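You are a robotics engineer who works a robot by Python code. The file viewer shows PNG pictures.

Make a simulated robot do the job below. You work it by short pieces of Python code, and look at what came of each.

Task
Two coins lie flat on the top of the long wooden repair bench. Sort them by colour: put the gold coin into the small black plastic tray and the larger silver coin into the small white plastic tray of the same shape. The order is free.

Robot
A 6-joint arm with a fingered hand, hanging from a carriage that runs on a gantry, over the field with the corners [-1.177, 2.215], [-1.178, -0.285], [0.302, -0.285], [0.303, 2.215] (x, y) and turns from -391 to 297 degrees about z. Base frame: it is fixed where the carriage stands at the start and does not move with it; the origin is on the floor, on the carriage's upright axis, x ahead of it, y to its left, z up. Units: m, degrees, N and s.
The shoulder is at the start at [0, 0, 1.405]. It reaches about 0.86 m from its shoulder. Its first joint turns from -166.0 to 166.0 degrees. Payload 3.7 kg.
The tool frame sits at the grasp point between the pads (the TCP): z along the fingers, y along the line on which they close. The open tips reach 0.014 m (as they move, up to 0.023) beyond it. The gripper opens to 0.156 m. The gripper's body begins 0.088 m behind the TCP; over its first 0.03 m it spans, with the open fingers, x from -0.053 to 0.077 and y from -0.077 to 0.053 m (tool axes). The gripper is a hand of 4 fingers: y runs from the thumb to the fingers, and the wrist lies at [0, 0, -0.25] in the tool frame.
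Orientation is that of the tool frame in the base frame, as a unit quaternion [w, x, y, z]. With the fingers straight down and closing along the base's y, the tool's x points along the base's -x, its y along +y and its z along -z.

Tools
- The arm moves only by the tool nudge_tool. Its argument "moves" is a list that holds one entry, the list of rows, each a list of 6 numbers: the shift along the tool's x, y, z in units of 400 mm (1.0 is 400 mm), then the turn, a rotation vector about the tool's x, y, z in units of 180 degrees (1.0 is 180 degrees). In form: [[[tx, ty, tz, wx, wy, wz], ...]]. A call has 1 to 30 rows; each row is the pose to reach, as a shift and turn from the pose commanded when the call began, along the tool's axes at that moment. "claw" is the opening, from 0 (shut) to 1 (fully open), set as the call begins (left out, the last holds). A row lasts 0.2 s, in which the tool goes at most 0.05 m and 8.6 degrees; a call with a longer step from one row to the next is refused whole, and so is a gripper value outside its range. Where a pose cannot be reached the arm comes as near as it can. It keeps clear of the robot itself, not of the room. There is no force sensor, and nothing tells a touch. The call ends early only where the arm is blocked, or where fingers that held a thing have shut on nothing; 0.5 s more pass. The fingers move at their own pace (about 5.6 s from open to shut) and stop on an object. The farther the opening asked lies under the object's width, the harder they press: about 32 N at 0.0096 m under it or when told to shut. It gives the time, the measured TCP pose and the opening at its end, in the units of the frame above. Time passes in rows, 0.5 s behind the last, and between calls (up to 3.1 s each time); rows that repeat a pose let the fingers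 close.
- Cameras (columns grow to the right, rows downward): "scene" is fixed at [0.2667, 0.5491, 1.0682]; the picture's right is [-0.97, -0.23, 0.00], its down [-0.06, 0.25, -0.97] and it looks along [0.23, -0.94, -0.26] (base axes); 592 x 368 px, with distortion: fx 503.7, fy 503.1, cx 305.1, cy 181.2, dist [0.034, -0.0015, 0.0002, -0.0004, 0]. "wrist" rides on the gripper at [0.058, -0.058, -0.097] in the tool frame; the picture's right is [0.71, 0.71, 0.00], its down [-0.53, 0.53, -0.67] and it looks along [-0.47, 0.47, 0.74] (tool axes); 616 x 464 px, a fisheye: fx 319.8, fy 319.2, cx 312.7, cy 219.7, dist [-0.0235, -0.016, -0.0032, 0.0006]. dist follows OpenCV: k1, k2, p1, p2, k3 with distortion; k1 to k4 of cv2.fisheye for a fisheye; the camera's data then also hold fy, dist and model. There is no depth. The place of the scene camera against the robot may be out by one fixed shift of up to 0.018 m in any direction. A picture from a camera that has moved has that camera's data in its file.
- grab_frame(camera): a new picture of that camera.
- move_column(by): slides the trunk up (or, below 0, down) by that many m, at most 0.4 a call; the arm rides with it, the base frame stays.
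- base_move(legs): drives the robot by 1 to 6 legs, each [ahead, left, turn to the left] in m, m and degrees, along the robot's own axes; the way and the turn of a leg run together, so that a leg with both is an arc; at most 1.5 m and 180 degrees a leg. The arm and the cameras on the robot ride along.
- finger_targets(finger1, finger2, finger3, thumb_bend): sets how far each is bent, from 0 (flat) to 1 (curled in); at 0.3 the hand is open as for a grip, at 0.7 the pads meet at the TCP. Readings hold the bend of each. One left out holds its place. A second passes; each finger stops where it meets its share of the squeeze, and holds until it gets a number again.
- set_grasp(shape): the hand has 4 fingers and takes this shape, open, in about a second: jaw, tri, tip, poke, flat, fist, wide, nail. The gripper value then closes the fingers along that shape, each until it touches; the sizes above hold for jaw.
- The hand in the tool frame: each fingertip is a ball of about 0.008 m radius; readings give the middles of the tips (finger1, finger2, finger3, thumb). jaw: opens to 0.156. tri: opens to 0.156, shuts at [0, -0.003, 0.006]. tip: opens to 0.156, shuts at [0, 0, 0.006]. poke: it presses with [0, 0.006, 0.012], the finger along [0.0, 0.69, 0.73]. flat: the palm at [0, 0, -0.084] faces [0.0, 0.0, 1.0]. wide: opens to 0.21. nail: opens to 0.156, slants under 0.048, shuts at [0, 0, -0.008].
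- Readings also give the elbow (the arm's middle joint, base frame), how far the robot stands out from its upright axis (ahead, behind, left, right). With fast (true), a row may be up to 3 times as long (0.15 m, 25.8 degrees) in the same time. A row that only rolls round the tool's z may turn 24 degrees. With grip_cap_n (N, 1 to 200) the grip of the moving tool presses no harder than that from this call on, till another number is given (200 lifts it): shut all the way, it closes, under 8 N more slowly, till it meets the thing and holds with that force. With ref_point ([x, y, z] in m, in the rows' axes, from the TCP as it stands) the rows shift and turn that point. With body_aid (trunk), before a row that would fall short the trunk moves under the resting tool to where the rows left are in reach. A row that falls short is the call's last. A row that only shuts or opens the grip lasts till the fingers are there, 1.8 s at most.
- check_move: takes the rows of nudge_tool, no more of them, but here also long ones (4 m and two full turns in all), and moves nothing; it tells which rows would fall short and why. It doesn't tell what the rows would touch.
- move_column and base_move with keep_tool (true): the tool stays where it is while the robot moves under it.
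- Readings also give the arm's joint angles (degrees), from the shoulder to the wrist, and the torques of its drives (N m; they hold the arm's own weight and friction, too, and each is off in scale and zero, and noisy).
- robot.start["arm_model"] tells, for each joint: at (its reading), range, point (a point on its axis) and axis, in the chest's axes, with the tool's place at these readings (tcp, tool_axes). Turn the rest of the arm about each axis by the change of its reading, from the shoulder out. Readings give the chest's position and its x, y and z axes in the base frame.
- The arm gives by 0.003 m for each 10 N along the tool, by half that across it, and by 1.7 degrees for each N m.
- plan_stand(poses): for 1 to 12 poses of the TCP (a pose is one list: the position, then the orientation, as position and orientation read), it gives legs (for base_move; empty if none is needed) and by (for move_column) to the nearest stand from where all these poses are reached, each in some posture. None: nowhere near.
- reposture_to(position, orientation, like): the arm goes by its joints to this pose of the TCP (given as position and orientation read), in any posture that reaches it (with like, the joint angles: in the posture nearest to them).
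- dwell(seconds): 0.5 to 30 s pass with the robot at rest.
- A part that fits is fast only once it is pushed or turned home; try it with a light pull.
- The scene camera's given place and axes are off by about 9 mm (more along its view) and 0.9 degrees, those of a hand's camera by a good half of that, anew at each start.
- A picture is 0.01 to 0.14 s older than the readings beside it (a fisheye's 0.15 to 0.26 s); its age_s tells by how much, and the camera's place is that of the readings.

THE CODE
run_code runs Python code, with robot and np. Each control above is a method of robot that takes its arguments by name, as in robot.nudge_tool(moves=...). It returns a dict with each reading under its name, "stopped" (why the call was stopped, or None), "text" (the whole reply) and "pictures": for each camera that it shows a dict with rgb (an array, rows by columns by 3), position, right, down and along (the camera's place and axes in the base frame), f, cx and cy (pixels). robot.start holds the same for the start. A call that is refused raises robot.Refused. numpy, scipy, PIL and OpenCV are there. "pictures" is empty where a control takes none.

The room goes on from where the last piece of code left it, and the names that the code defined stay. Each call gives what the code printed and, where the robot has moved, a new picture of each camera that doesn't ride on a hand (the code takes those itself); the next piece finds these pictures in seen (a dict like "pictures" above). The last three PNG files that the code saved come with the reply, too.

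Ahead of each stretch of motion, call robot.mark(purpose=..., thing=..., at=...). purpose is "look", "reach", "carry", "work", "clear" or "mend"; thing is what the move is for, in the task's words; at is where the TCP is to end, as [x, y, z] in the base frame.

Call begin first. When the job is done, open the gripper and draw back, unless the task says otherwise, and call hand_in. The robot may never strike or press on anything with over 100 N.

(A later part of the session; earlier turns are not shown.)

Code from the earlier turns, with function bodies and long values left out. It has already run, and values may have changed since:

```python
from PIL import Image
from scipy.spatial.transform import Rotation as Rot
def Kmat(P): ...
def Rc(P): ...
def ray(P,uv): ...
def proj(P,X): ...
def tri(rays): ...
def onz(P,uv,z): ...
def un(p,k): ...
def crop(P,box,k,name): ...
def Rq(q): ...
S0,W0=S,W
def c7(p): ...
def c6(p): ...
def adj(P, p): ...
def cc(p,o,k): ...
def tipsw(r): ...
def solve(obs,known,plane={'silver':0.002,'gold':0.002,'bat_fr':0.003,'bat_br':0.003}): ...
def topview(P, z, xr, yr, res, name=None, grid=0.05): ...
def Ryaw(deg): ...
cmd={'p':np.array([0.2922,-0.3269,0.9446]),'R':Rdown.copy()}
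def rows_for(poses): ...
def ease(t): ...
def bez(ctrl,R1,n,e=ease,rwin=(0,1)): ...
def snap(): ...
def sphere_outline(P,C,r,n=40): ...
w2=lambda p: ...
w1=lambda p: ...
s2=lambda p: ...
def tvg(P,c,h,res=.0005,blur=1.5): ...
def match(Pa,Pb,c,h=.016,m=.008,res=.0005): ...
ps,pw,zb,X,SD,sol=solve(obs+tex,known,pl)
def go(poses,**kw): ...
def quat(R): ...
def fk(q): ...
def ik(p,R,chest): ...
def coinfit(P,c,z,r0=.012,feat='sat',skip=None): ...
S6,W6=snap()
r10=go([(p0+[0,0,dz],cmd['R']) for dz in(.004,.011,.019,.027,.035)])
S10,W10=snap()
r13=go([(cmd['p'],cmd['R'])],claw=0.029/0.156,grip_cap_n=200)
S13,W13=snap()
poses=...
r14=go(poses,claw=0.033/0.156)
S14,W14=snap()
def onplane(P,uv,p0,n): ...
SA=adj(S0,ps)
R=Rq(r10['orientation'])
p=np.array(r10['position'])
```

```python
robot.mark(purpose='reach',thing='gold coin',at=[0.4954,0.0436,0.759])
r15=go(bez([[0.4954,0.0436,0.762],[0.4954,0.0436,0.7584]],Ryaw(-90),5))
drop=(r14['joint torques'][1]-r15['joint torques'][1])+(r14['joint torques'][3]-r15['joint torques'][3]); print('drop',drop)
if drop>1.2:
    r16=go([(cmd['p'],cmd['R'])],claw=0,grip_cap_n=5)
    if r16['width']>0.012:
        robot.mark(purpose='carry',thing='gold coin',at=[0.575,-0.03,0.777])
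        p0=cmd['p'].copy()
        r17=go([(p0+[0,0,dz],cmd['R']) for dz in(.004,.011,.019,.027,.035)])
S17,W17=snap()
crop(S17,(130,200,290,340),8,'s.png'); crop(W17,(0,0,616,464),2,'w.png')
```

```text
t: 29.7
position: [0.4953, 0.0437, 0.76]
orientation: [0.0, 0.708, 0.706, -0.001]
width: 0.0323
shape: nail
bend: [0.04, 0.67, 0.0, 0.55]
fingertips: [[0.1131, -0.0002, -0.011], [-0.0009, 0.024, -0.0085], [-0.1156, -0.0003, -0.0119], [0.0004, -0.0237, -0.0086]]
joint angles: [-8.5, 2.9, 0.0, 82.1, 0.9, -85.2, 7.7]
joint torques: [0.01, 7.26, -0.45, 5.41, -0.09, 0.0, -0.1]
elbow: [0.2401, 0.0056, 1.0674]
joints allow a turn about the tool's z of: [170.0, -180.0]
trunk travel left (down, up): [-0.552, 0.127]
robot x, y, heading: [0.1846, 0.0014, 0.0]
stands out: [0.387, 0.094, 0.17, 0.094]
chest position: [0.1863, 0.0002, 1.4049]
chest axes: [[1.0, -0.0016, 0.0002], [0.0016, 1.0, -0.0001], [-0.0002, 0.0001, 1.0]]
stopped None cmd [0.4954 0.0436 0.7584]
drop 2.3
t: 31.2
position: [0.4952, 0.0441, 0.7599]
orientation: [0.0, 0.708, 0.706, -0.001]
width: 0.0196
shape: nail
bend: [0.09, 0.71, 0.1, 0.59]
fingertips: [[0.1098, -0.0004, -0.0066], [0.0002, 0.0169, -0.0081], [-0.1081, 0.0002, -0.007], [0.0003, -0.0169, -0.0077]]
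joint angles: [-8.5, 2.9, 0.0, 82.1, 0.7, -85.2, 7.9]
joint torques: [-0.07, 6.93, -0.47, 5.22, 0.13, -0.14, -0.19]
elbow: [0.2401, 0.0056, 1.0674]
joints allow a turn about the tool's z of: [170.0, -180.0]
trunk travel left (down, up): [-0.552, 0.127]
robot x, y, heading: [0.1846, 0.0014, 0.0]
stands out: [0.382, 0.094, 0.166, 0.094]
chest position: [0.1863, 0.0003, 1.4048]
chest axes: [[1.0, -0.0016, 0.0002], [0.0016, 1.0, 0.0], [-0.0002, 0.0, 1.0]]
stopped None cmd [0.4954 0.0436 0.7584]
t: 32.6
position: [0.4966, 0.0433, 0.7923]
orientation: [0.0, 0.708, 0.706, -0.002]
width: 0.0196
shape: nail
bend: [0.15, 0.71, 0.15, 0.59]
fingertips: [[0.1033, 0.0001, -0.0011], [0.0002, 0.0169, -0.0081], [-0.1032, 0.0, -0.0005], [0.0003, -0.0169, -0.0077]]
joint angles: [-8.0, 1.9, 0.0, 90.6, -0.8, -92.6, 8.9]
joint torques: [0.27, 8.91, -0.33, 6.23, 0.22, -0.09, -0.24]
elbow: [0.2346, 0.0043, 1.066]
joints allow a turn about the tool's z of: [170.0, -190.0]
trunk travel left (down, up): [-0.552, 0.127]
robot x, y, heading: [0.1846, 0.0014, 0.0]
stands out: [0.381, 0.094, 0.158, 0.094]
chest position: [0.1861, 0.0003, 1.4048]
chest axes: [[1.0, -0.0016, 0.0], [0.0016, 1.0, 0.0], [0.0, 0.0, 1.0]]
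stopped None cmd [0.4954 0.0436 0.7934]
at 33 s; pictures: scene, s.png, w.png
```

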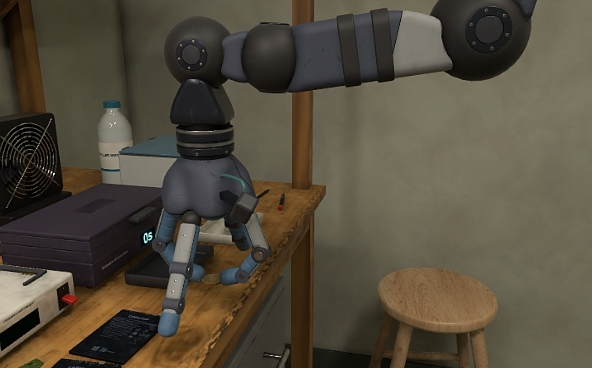

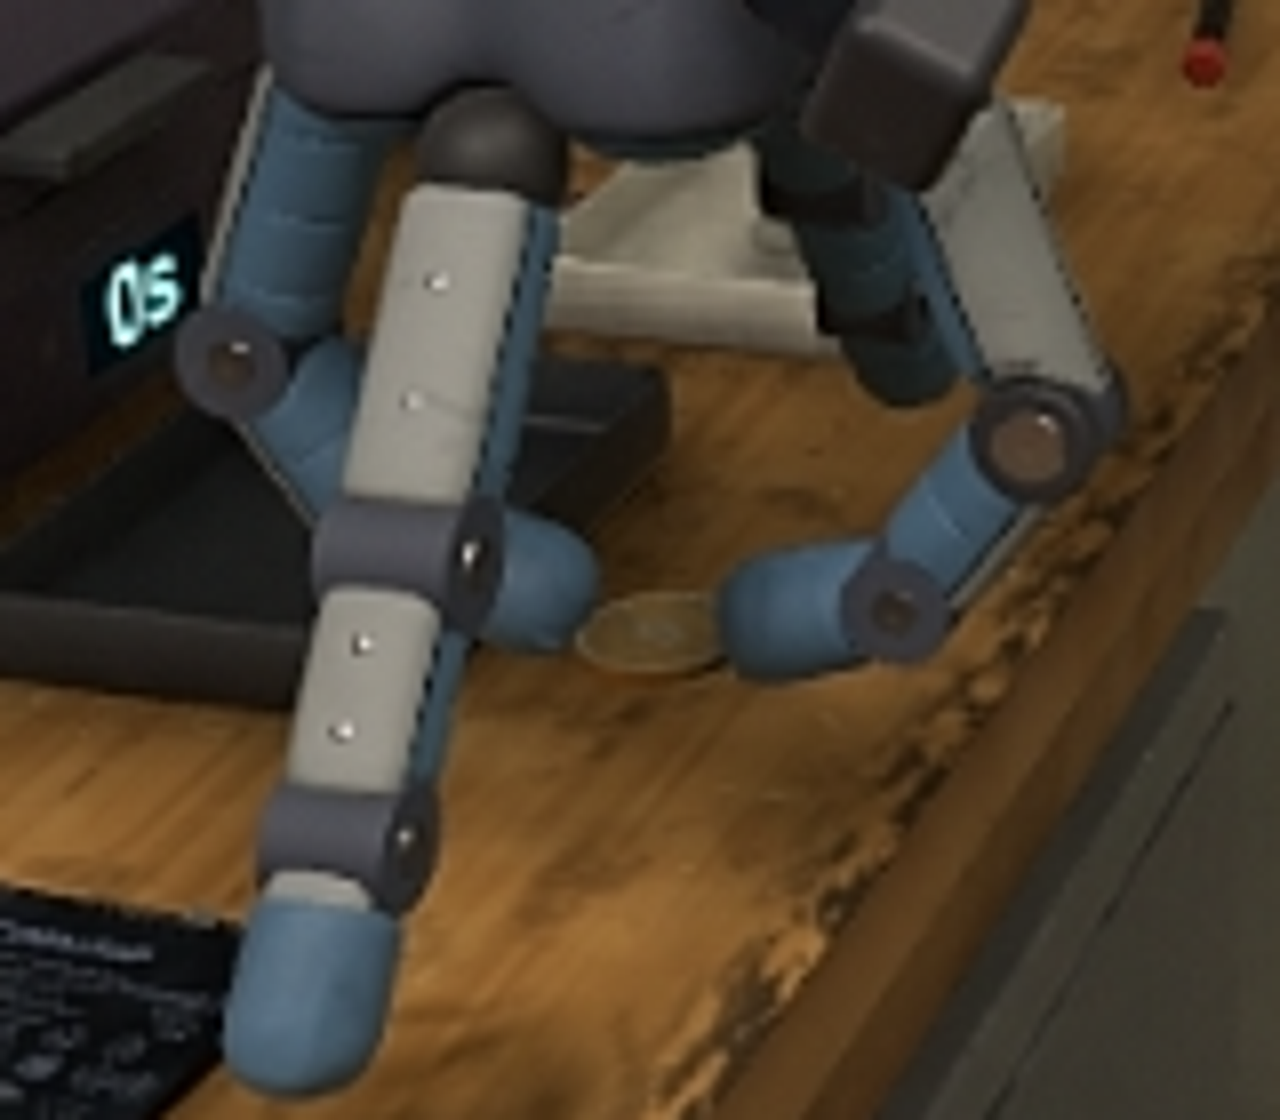

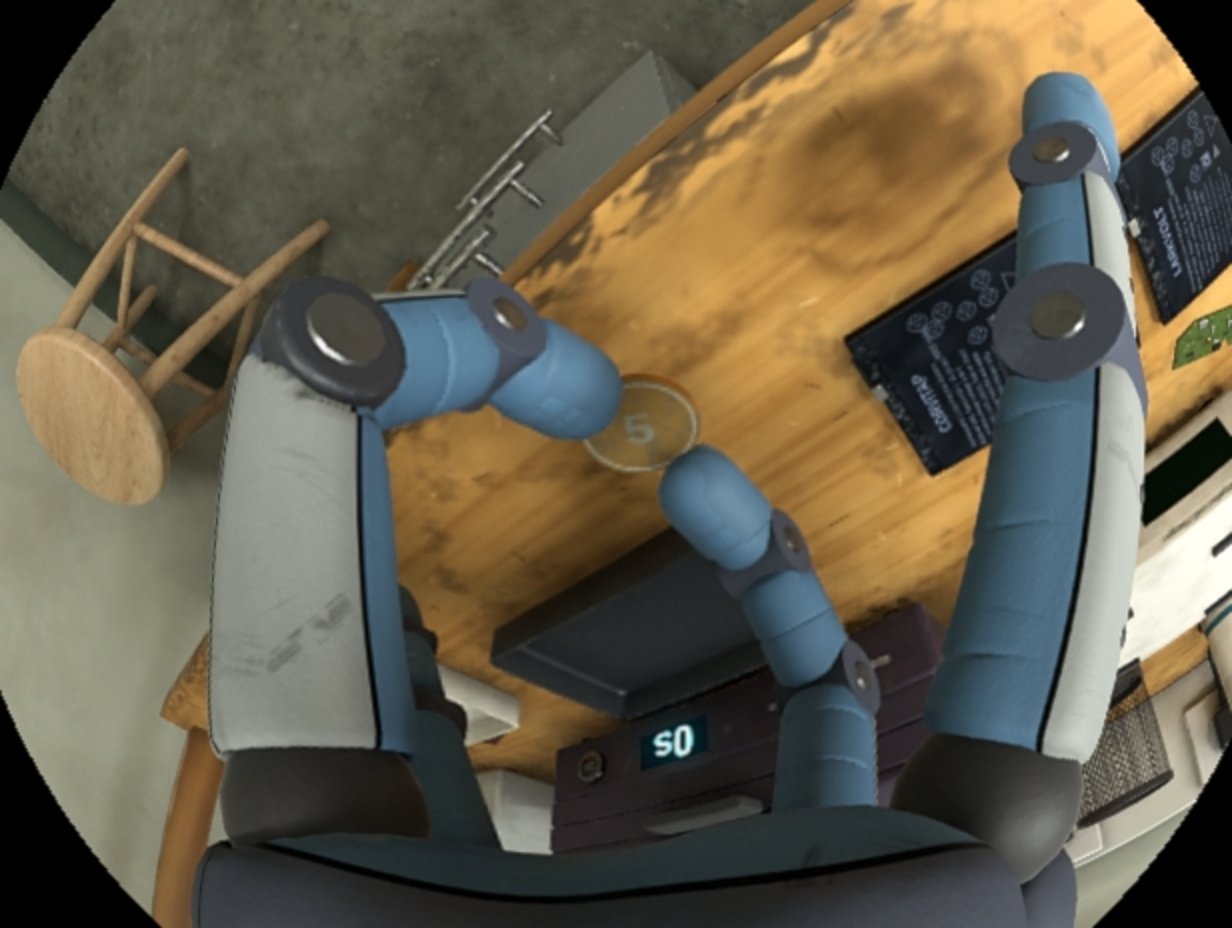

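```python
def chain(pts,axis,sgn,rad):
    out=[]
    for (a,b,r) in zip(pts[:-1],pts[1:],rad):
        for t in np.linspace(0,1,8):
            q=np.array(a)*(1-t)+np.array(b)*t; v=[0,0,q[1],r]; v[axis]=sgn*q[0]; out.append(v)
    return out
def hand(op,flat=True):
    H=[]
    for s in(1,-1):
        for o in(0,op):
            H+=chain([(.044,-.083),(.059+.75*o,-.042),(.0385+o,-.0146),(.017+o,-.0077)],1,s,[.0095,.0085,.0085])
            for w in(-.006,.006):
                for dz in(-.003,.003): H.append([w,s*(.059+.75*o+.005),-.042+dz,.004])
        st_=[[(.044,-.083),(.075,-.046),(.089,-.015),(.093,.004)],[(.044,-.083),(.075,-.046),(.094,-.017),(.103,-.0005)]]
        if flat: st_.append([(.044,-.083),(.080,-.051),(.103,-.027),(.115,-.012)])
        for c in st_: H+=chain(c,0,s,[.0105,.0095,.009])
    return np.array(H)
def walls(x0,x1,y0,y1,z=.776): return [((x0,y0,.75),(x0+.002,y1,z)),((x1-.002,y0,.75),(x1,y1,z)),((x0,y0,.75),(x1,y0+.002,z)),((x0,y1-.002,.75),(x1,y1,z)),((x0,y0,.75),(x1,y1,.762))]
OB={'box':[((.648,-.165,.76),(.8,.044,.831)),((.633,-.088,.822),(.65,-.037,.828)),((.641,-.143,.775),(.65,-.124,.793)),((.63,.07,.76),(.8,.3,.82))],
 'trays':walls(.550,.624,-.091,.017)+walls(.526,.600,-.24,-.131)+[((.529,.075,.75),(.595,.16,.764)),((.466,-.5,.7),(1,.5,.76))]}
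def clear(p,R,H):
    Q=p+H[:,:3]@R.T; out={}
    for k,bs in OB.items():
        out[k]=min((np.linalg.norm(np.maximum(np.maximum(np.array(a)-Q,Q-np.array(b)),0),axis=1)-H[:,3]).min() for a,b in bs)
    return out
H=hand(.005); res=[]
for lean in(0,5,10):
  for phi in range(0,46,5):
    R=Rot.from_euler('y',-lean,degrees=True).as_matrix()@Ryaw(-90+phi); best=None
    for x in np.arange(.570,.59,.002):
      for y in np.arange(-.05,-.005,.005):
        for z in np.arange(.772,.795,.001):
            c=clear(np.array([x,y,z]),R,H)
            if c['trays']>.001:
                if c['box']>.003:
                    k=(round(z,4),-round(min(c['box'],x-.012-.552),4),round(x,4),round(y,4))
                    if best is None or k<best: best=k
                break
    print(lean,phi,None if best is None else np.array(best))
```

```text
0 0 [ 0.778  -0.0058  0.57   -0.015 ]
0 5 [ 0.778 -0.006  0.57  -0.015]
0 10 [ 0.778 -0.006  0.57  -0.015]
0 15 [ 0.778 -0.006  0.57  -0.02 ]
0 20 [ 0.778  -0.0063  0.572  -0.025 ]
0 25 [ 0.777  -0.0041  0.576  -0.045 ]
0 30 [ 0.778 -0.006  0.57  -0.05 ]
0 35 [ 0.789 -0.003  0.57  -0.02 ]
0 40 None
0 45 None
5 0 [ 0.78   -0.0076  0.572  -0.015 ]
5 5 [ 0.78   -0.0076  0.572  -0.015 ]
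5 10 [ 0.78   -0.0079  0.572  -0.02  ]
5 15 [ 0.78  -0.008  0.572 -0.02 ]
5 20 [ 0.779  -0.0039  0.578  -0.04  ]
5 25 [ 0.778  -0.0037  0.58   -0.045 ]
5 30 [ 0.78  -0.006  0.57  -0.05 ]
5 35 [ 0.784  -0.0043  0.57   -0.02  ]
5 40 None
5 45 None
10 0 [ 0.782 -0.01   0.574 -0.015]
10 5 [ 0.782  -0.0098  0.574  -0.02  ]
10 10 [ 0.781 -0.004  0.58  -0.02 ]
10 15 [ 0.781  -0.0048  0.58   -0.03  ]
10 20 [ 0.781  -0.0081  0.578  -0.04  ]
10 25 [ 0.781  -0.0118  0.576  -0.04  ]
10 30 [ 0.783 -0.01   0.574 -0.015]
10 35 [ 0.784 -0.006  0.57  -0.03 ]
10 40 None
10 45 None
at 33 s; pictures: none, as the robot has not moved
```

```python
Rb=Rot.from_euler('y',-3,degrees=True).as_matrix()@Ryaw(-70); pb=np.array([0.5735,-0.028,0.7792])
poses=bez([[0.505,0.02,0.812],[0.56,-0.028,0.808],[0.5735,-0.028,0.80],pb],Rb,12,rwin=(0,.75))
H0=hand(0,flat=False); cs=[clear(p,R,H0) for p,R in poses]
print(np.array([[c['box'],c['trays']] for c in cs]),clear(pb,Rb,H))
assert min(c['box'] for c in cs)>.005 and min(c['trays'] for c in cs)>.0005
robot.mark(purpose='carry',thing='gold coin',at=pb.tolist())
r18=go(poses)
S18,W18=snap()
crop(S18,(100,170,260,320),8,'s.png'); crop(W18,(0,0,616,464),2,'w.png')
topview(adj(W18,pw),.7755,(.52,.68),(-.12,0.06),.0002,'t.png',grid=.02);
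```

```text
[[0.0704 0.0218]
 [0.0697 0.0251]
 [0.0678 0.0287]
 [0.064  0.0222]
 [0.0514 0.0174]
 [0.0384 0.0184]
 [0.027  0.0196]
 [0.0182 0.015 ]
 [0.0129 0.0102]
 [0.0109 0.0063]
 [0.0105 0.0038]
 [0.0104 0.0026]] {'box': np.float64(0.006914868274889522), 'trays': np.float64(0.0013179088867627323)}
t: 35.4
position: [0.5755, -0.0278, 0.7778]
orientation: [0.024, 0.574, 0.818, 0.015]
width: 0.0196
shape: nail
bend: [0.15, 0.71, 0.15, 0.59]
fingertips: [[0.1033, 0.0001, -0.0011], [0.0002, 0.0169, -0.0081], [-0.1032, 0.0, -0.0005], [0.0003, -0.0169, -0.0077]]
joint angles: [4.3, 13.5, 0.0, 72.3, -1.0, -82.7, -23.2]
joint torques: [-0.61, 11.42, -0.62, 6.24, 0.18, -0.01, -0.25]
elbow: [0.2985, -0.0065, 1.0831]
joints allow a turn about the tool's z of: [190.0, -150.0]
trunk travel left (down, up): [-0.552, 0.127]
robot x, y, heading: [0.1846, 0.0014, 0.0]
stands out: [0.456, 0.094, 0.094, 0.137]
chest position: [0.1862, 0.0003, 1.4048]
chest axes: [[1.0, -0.0016, 0.0001], [0.0016, 1.0, 0.0], [-0.0001, 0.0, 1.0]]
stopped None cmd [ 0.5735 -0.028   0.7792]
at 35 s; pictures: scene, s.png, w.png, t.png
```

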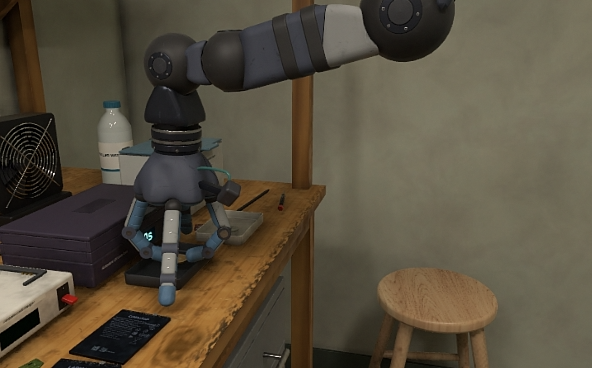

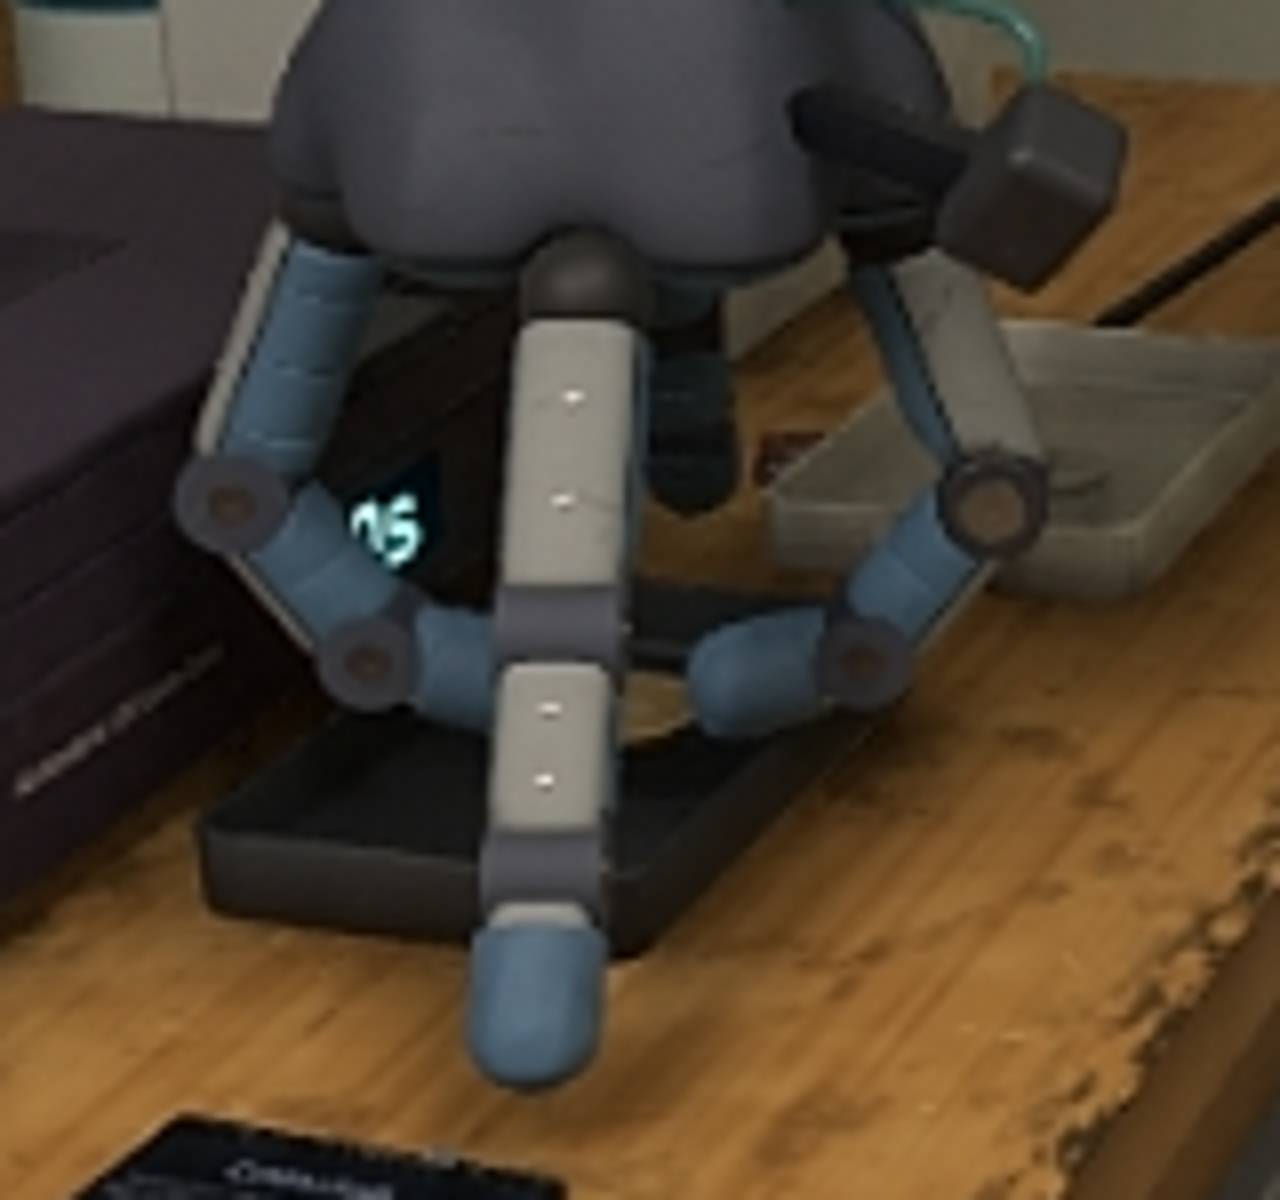

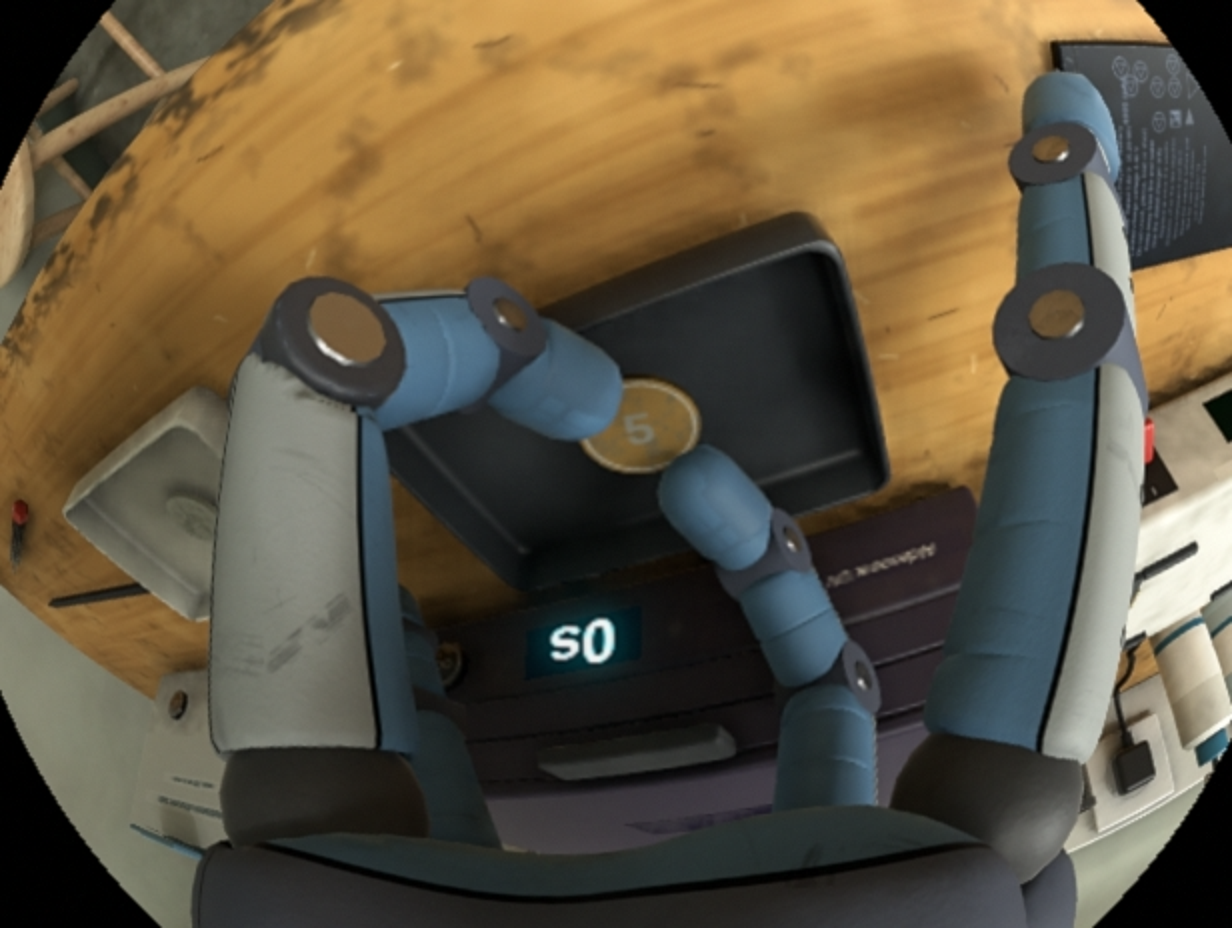

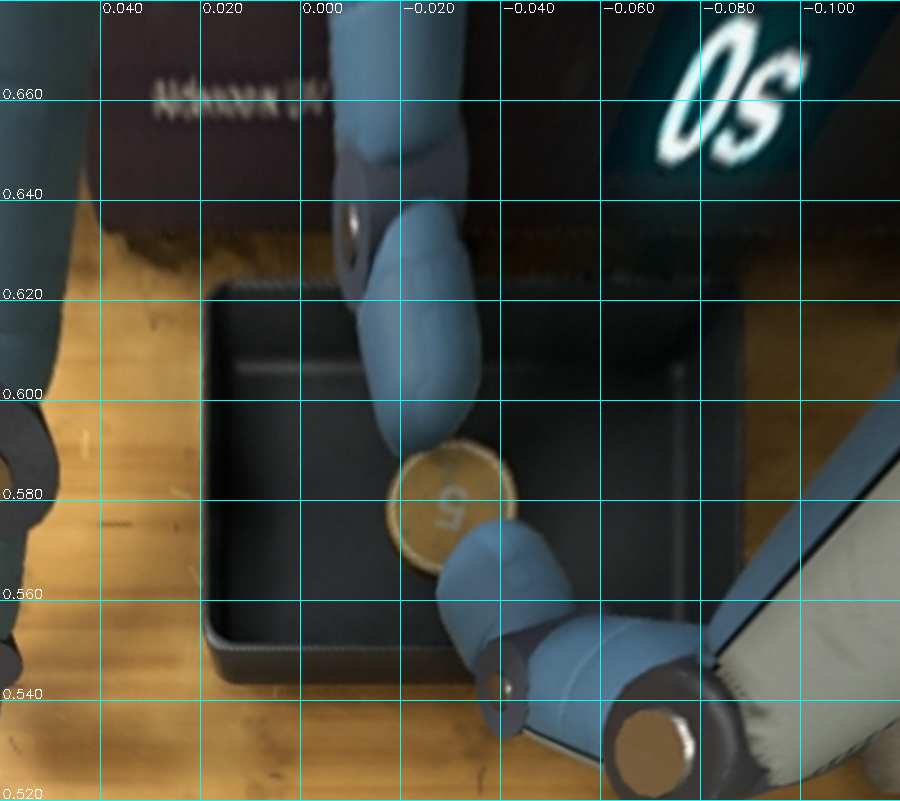

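```python
robot.mark(purpose='clear',thing='gold coin',at=pb.tolist())
r19=go([(cmd['p'],cmd['R'])],claw=0.028/0.156,grip_cap_n=200)
S19,W19=snap()
crop(S19,(100,170,260,320),8,'s.png'); crop(W19,(0,0,616,464),2,'w.png')
```

```text
t: 36.9
position: [0.5754, -0.0278, 0.7779]
orientation: [0.024, 0.574, 0.818, 0.015]
width: 0.0281
shape: nail
bend: [0.01, 0.69, 0.04, 0.56]
fingertips: [[0.1135, -0.0005, -0.0109], [0.0, 0.0211, -0.0084], [-0.1134, 0.0003, -0.0105], [0.0003, -0.0213, -0.0076]]
joint angles: [4.3, 13.4, 0.0, 72.4, -1.0, -82.7, -23.2]
joint torques: [0.14, 11.16, -0.71, 6.55, 0.07, 0.05, -0.17]
elbow: [0.2985, -0.0065, 1.0831]
joints allow a turn about the tool's z of: [190.0, -150.0]
trunk travel left (down, up): [-0.552, 0.127]
robot x, y, heading: [0.1846, 0.0014, 0.0]
stands out: [0.459, 0.094, 0.094, 0.147]
chest position: [0.1861, 0.0003, 1.4048]
chest axes: [[1.0, -0.0016, 0.0], [0.0016, 1.0, 0.0], [0.0, 0.0, 1.0]]
stopped None cmd [ 0.5735 -0.028   0.7792]
at 37 s; pictures: scene, s.png, w.png
```

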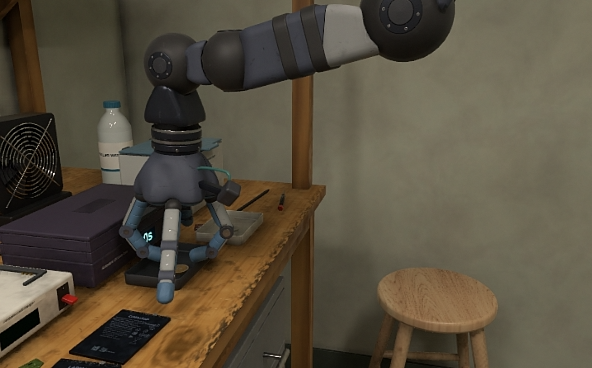

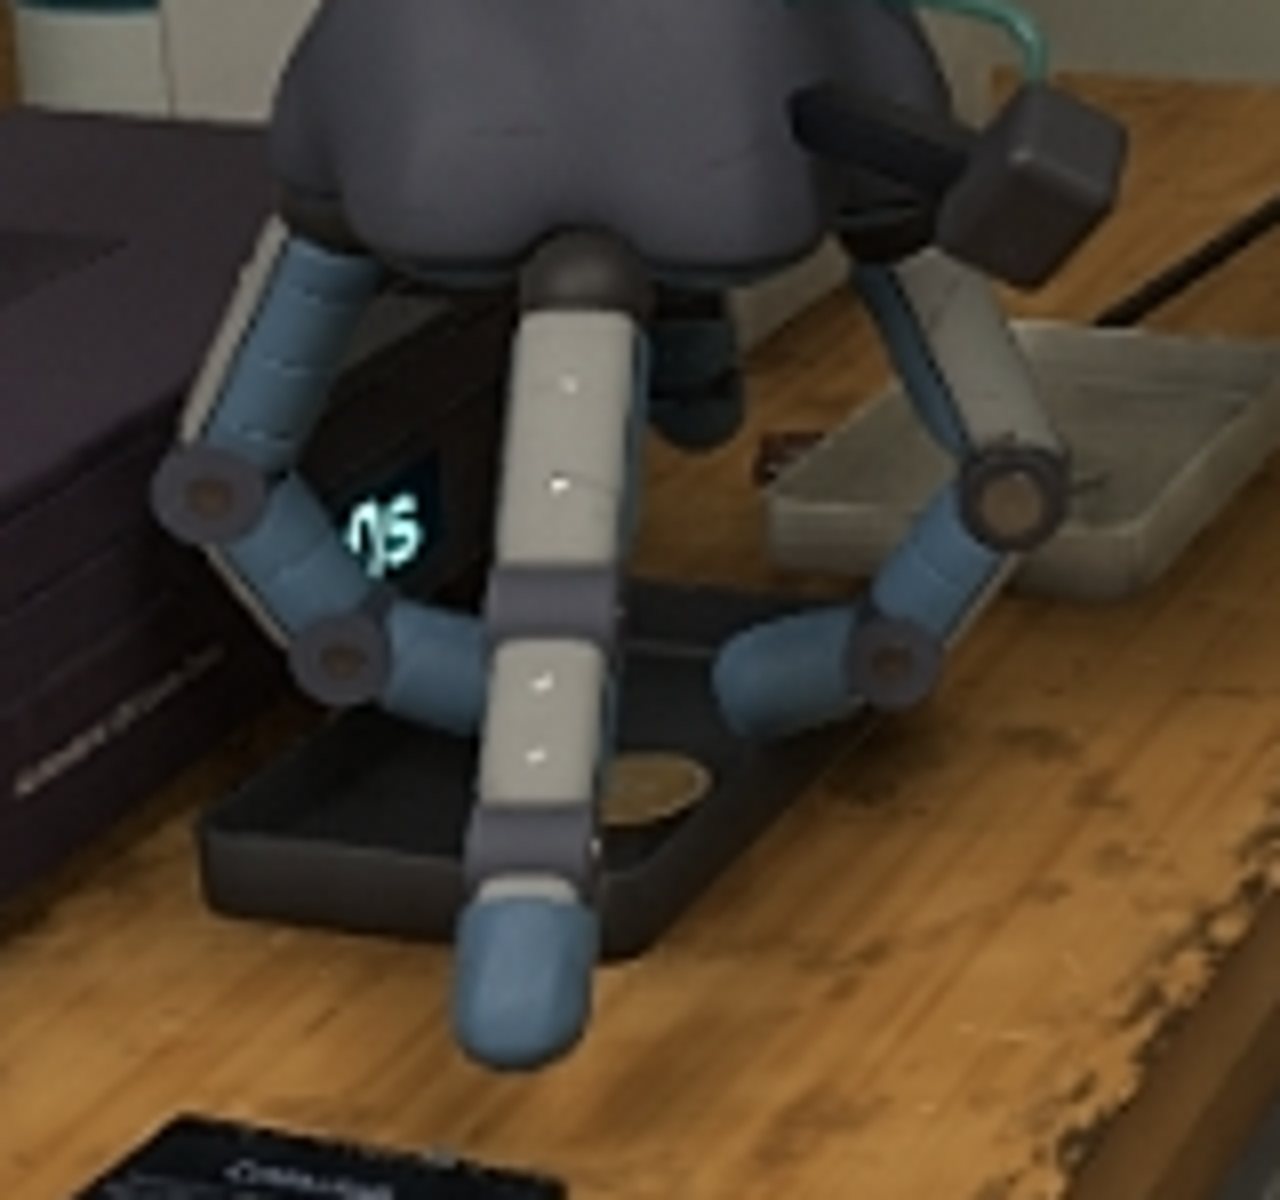

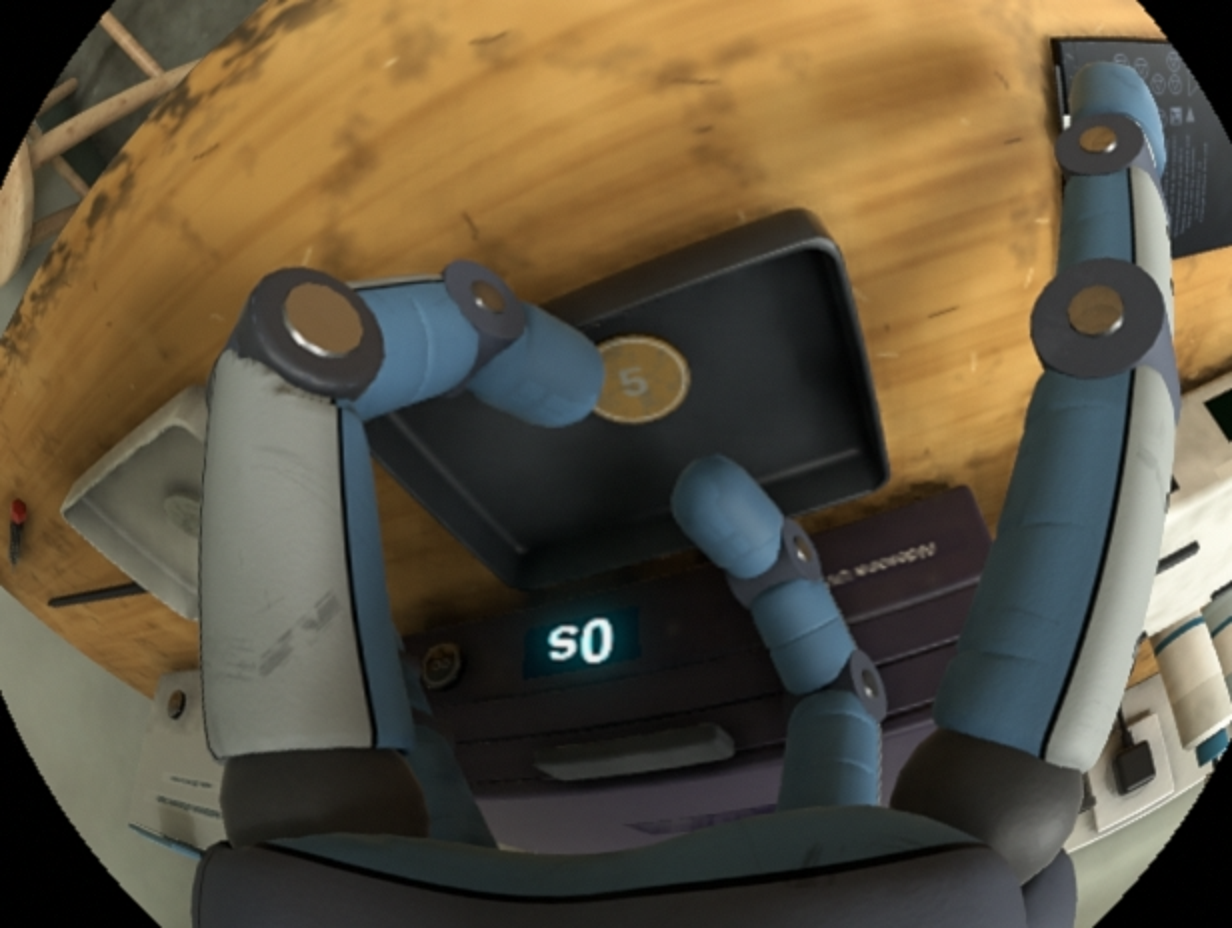

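```python
pe=[0.46,-0.04,0.875]
robot.mark(purpose='clear',thing='gold coin',at=pe)
r20=go(bez([[0.569,-0.028,0.80],[0.545,-0.03,0.82]],Rb,4))
r21=go(bez([pe],Rb,10),claw=0.6)
S21,W21=snap()
a=np.vstack([S0['rgb'][90:368,0:340],S21['rgb'][90:368,0:340]])
Image.fromarray(np.hstack([S0['rgb'][90:368,0:340],S21['rgb'][90:368,0:340]])).resize((680*3,278*3),Image.LANCZOS).save('s.png'); crop(W21,(0,0,616,464),2,'w.png')
crop(S21,(110,190,290,310),8,'t.png')
```

```text
t: 38.1
position: [0.5466, -0.0316, 0.821]
orientation: [0.025, 0.575, 0.818, 0.015]
width: 0.0284
shape: nail
bend: [0.02, 0.69, 0.06, 0.56]
fingertips: [[0.1157, -0.0005, -0.0109], [0.0, 0.0211, -0.0084], [-0.1124, -0.0004, -0.0092], [0.0003, -0.0213, -0.0076]]
joint angles: [4.4, 7.5, 0.0, 89.6, 2.4, -93.9, -26.7]
joint torques: [0.56, 10.32, -0.24, 6.24, 0.06, 0.05, -0.21]
elbow: [0.2637, -0.0052, 1.0736]
joints allow a turn about the tool's z of: [200.0, -150.0]
trunk travel left (down, up): [-0.552, 0.127]
robot x, y, heading: [0.1846, 0.0014, 0.0]
stands out: [0.431, 0.094, 0.094, 0.149]
chest position: [0.1861, 0.0003, 1.4048]
chest axes: [[1.0, -0.0016, 0.0], [0.0016, 1.0, 0.0], [0.0, 0.0, 1.0]]
stopped None cmd [ 0.545 -0.03   0.82 ]
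t: 40.5
position: [0.4605, -0.0414, 0.8757]
orientation: [0.023, 0.575, 0.818, 0.015]
width: 0.0933
shape: nail
bend: [0.02, 0.46, 0.06, 0.46]
fingertips: [[0.1157, -0.0005, -0.0109], [0.0005, 0.0551, 0.0059], [-0.1124, -0.0004, -0.0092], [-0.0001, -0.0549, 0.0063]]
joint angles: [8.2, -5.4, 0.0, 116.2, 1.1, -107.6, -29.2]
joint torques: [-0.24, 6.28, -0.15, 5.92, 0.01, 0.07, -0.19]
elbow: [0.1887, -0.0016, 1.0624]
joints allow a turn about the tool's z of: [200.0, -140.0]
trunk travel left (down, up): [-0.552, 0.127]
robot x, y, heading: [0.1846, 0.0014, 0.0]
stands out: [0.353, 0.094, 0.094, 0.159]
chest position: [0.1861, 0.0003, 1.4048]
chest axes: [[1.0, -0.0016, 0.0], [0.0016, 1.0, 0.0], [0.0, 0.0, 1.0]]
stopped None cmd [ 0.46  -0.04   0.875]
at 40 s; pictures: scene, w.png, t.png
```

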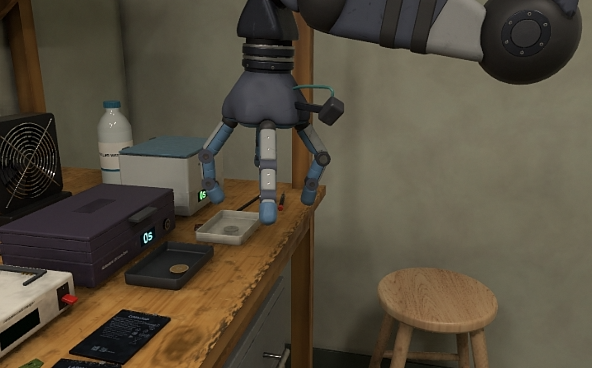

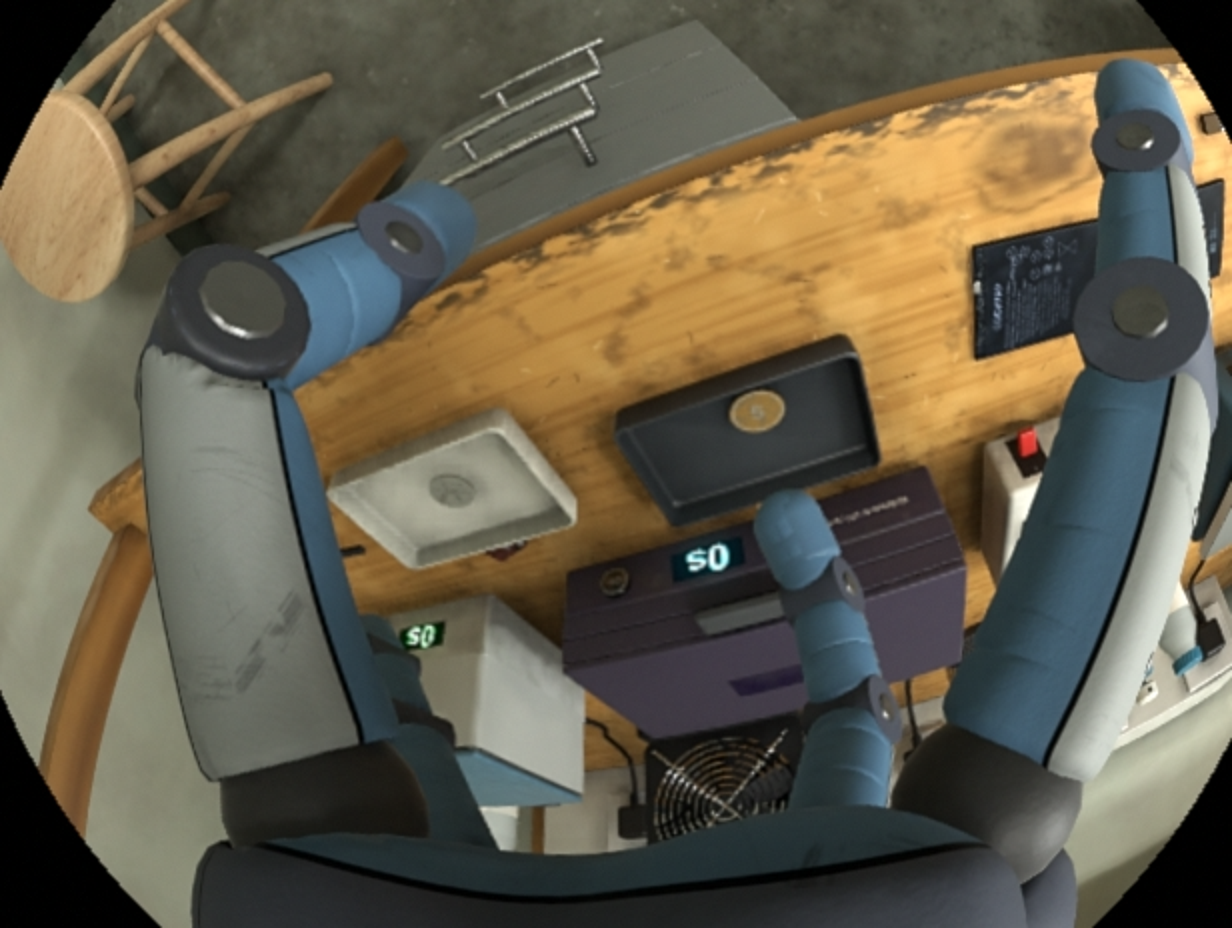

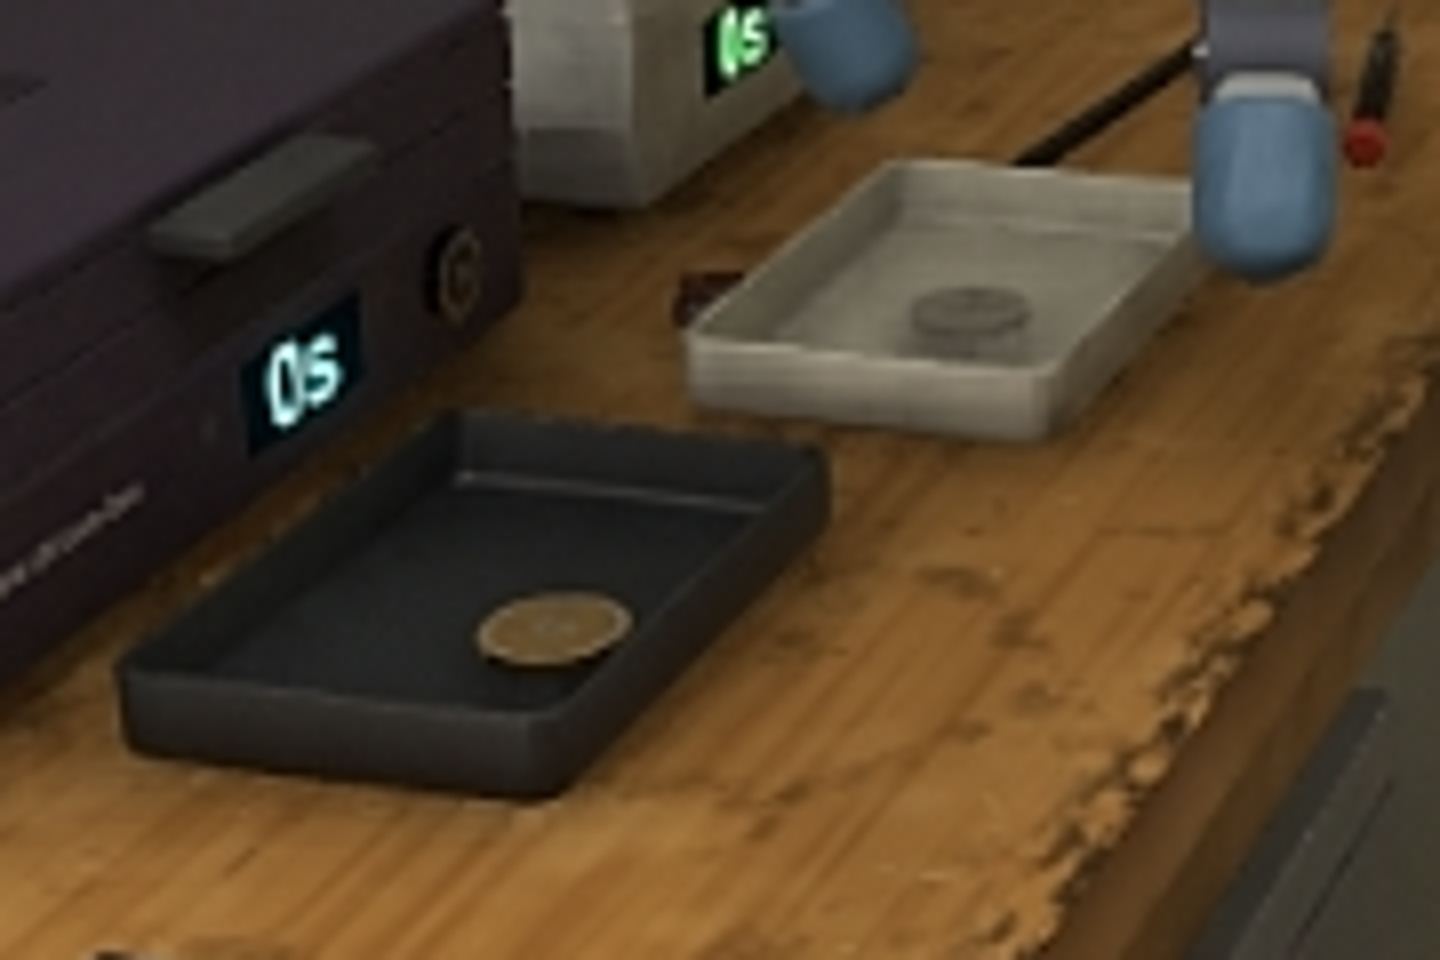

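Request:
hand_in()

```text
Handed in.
```

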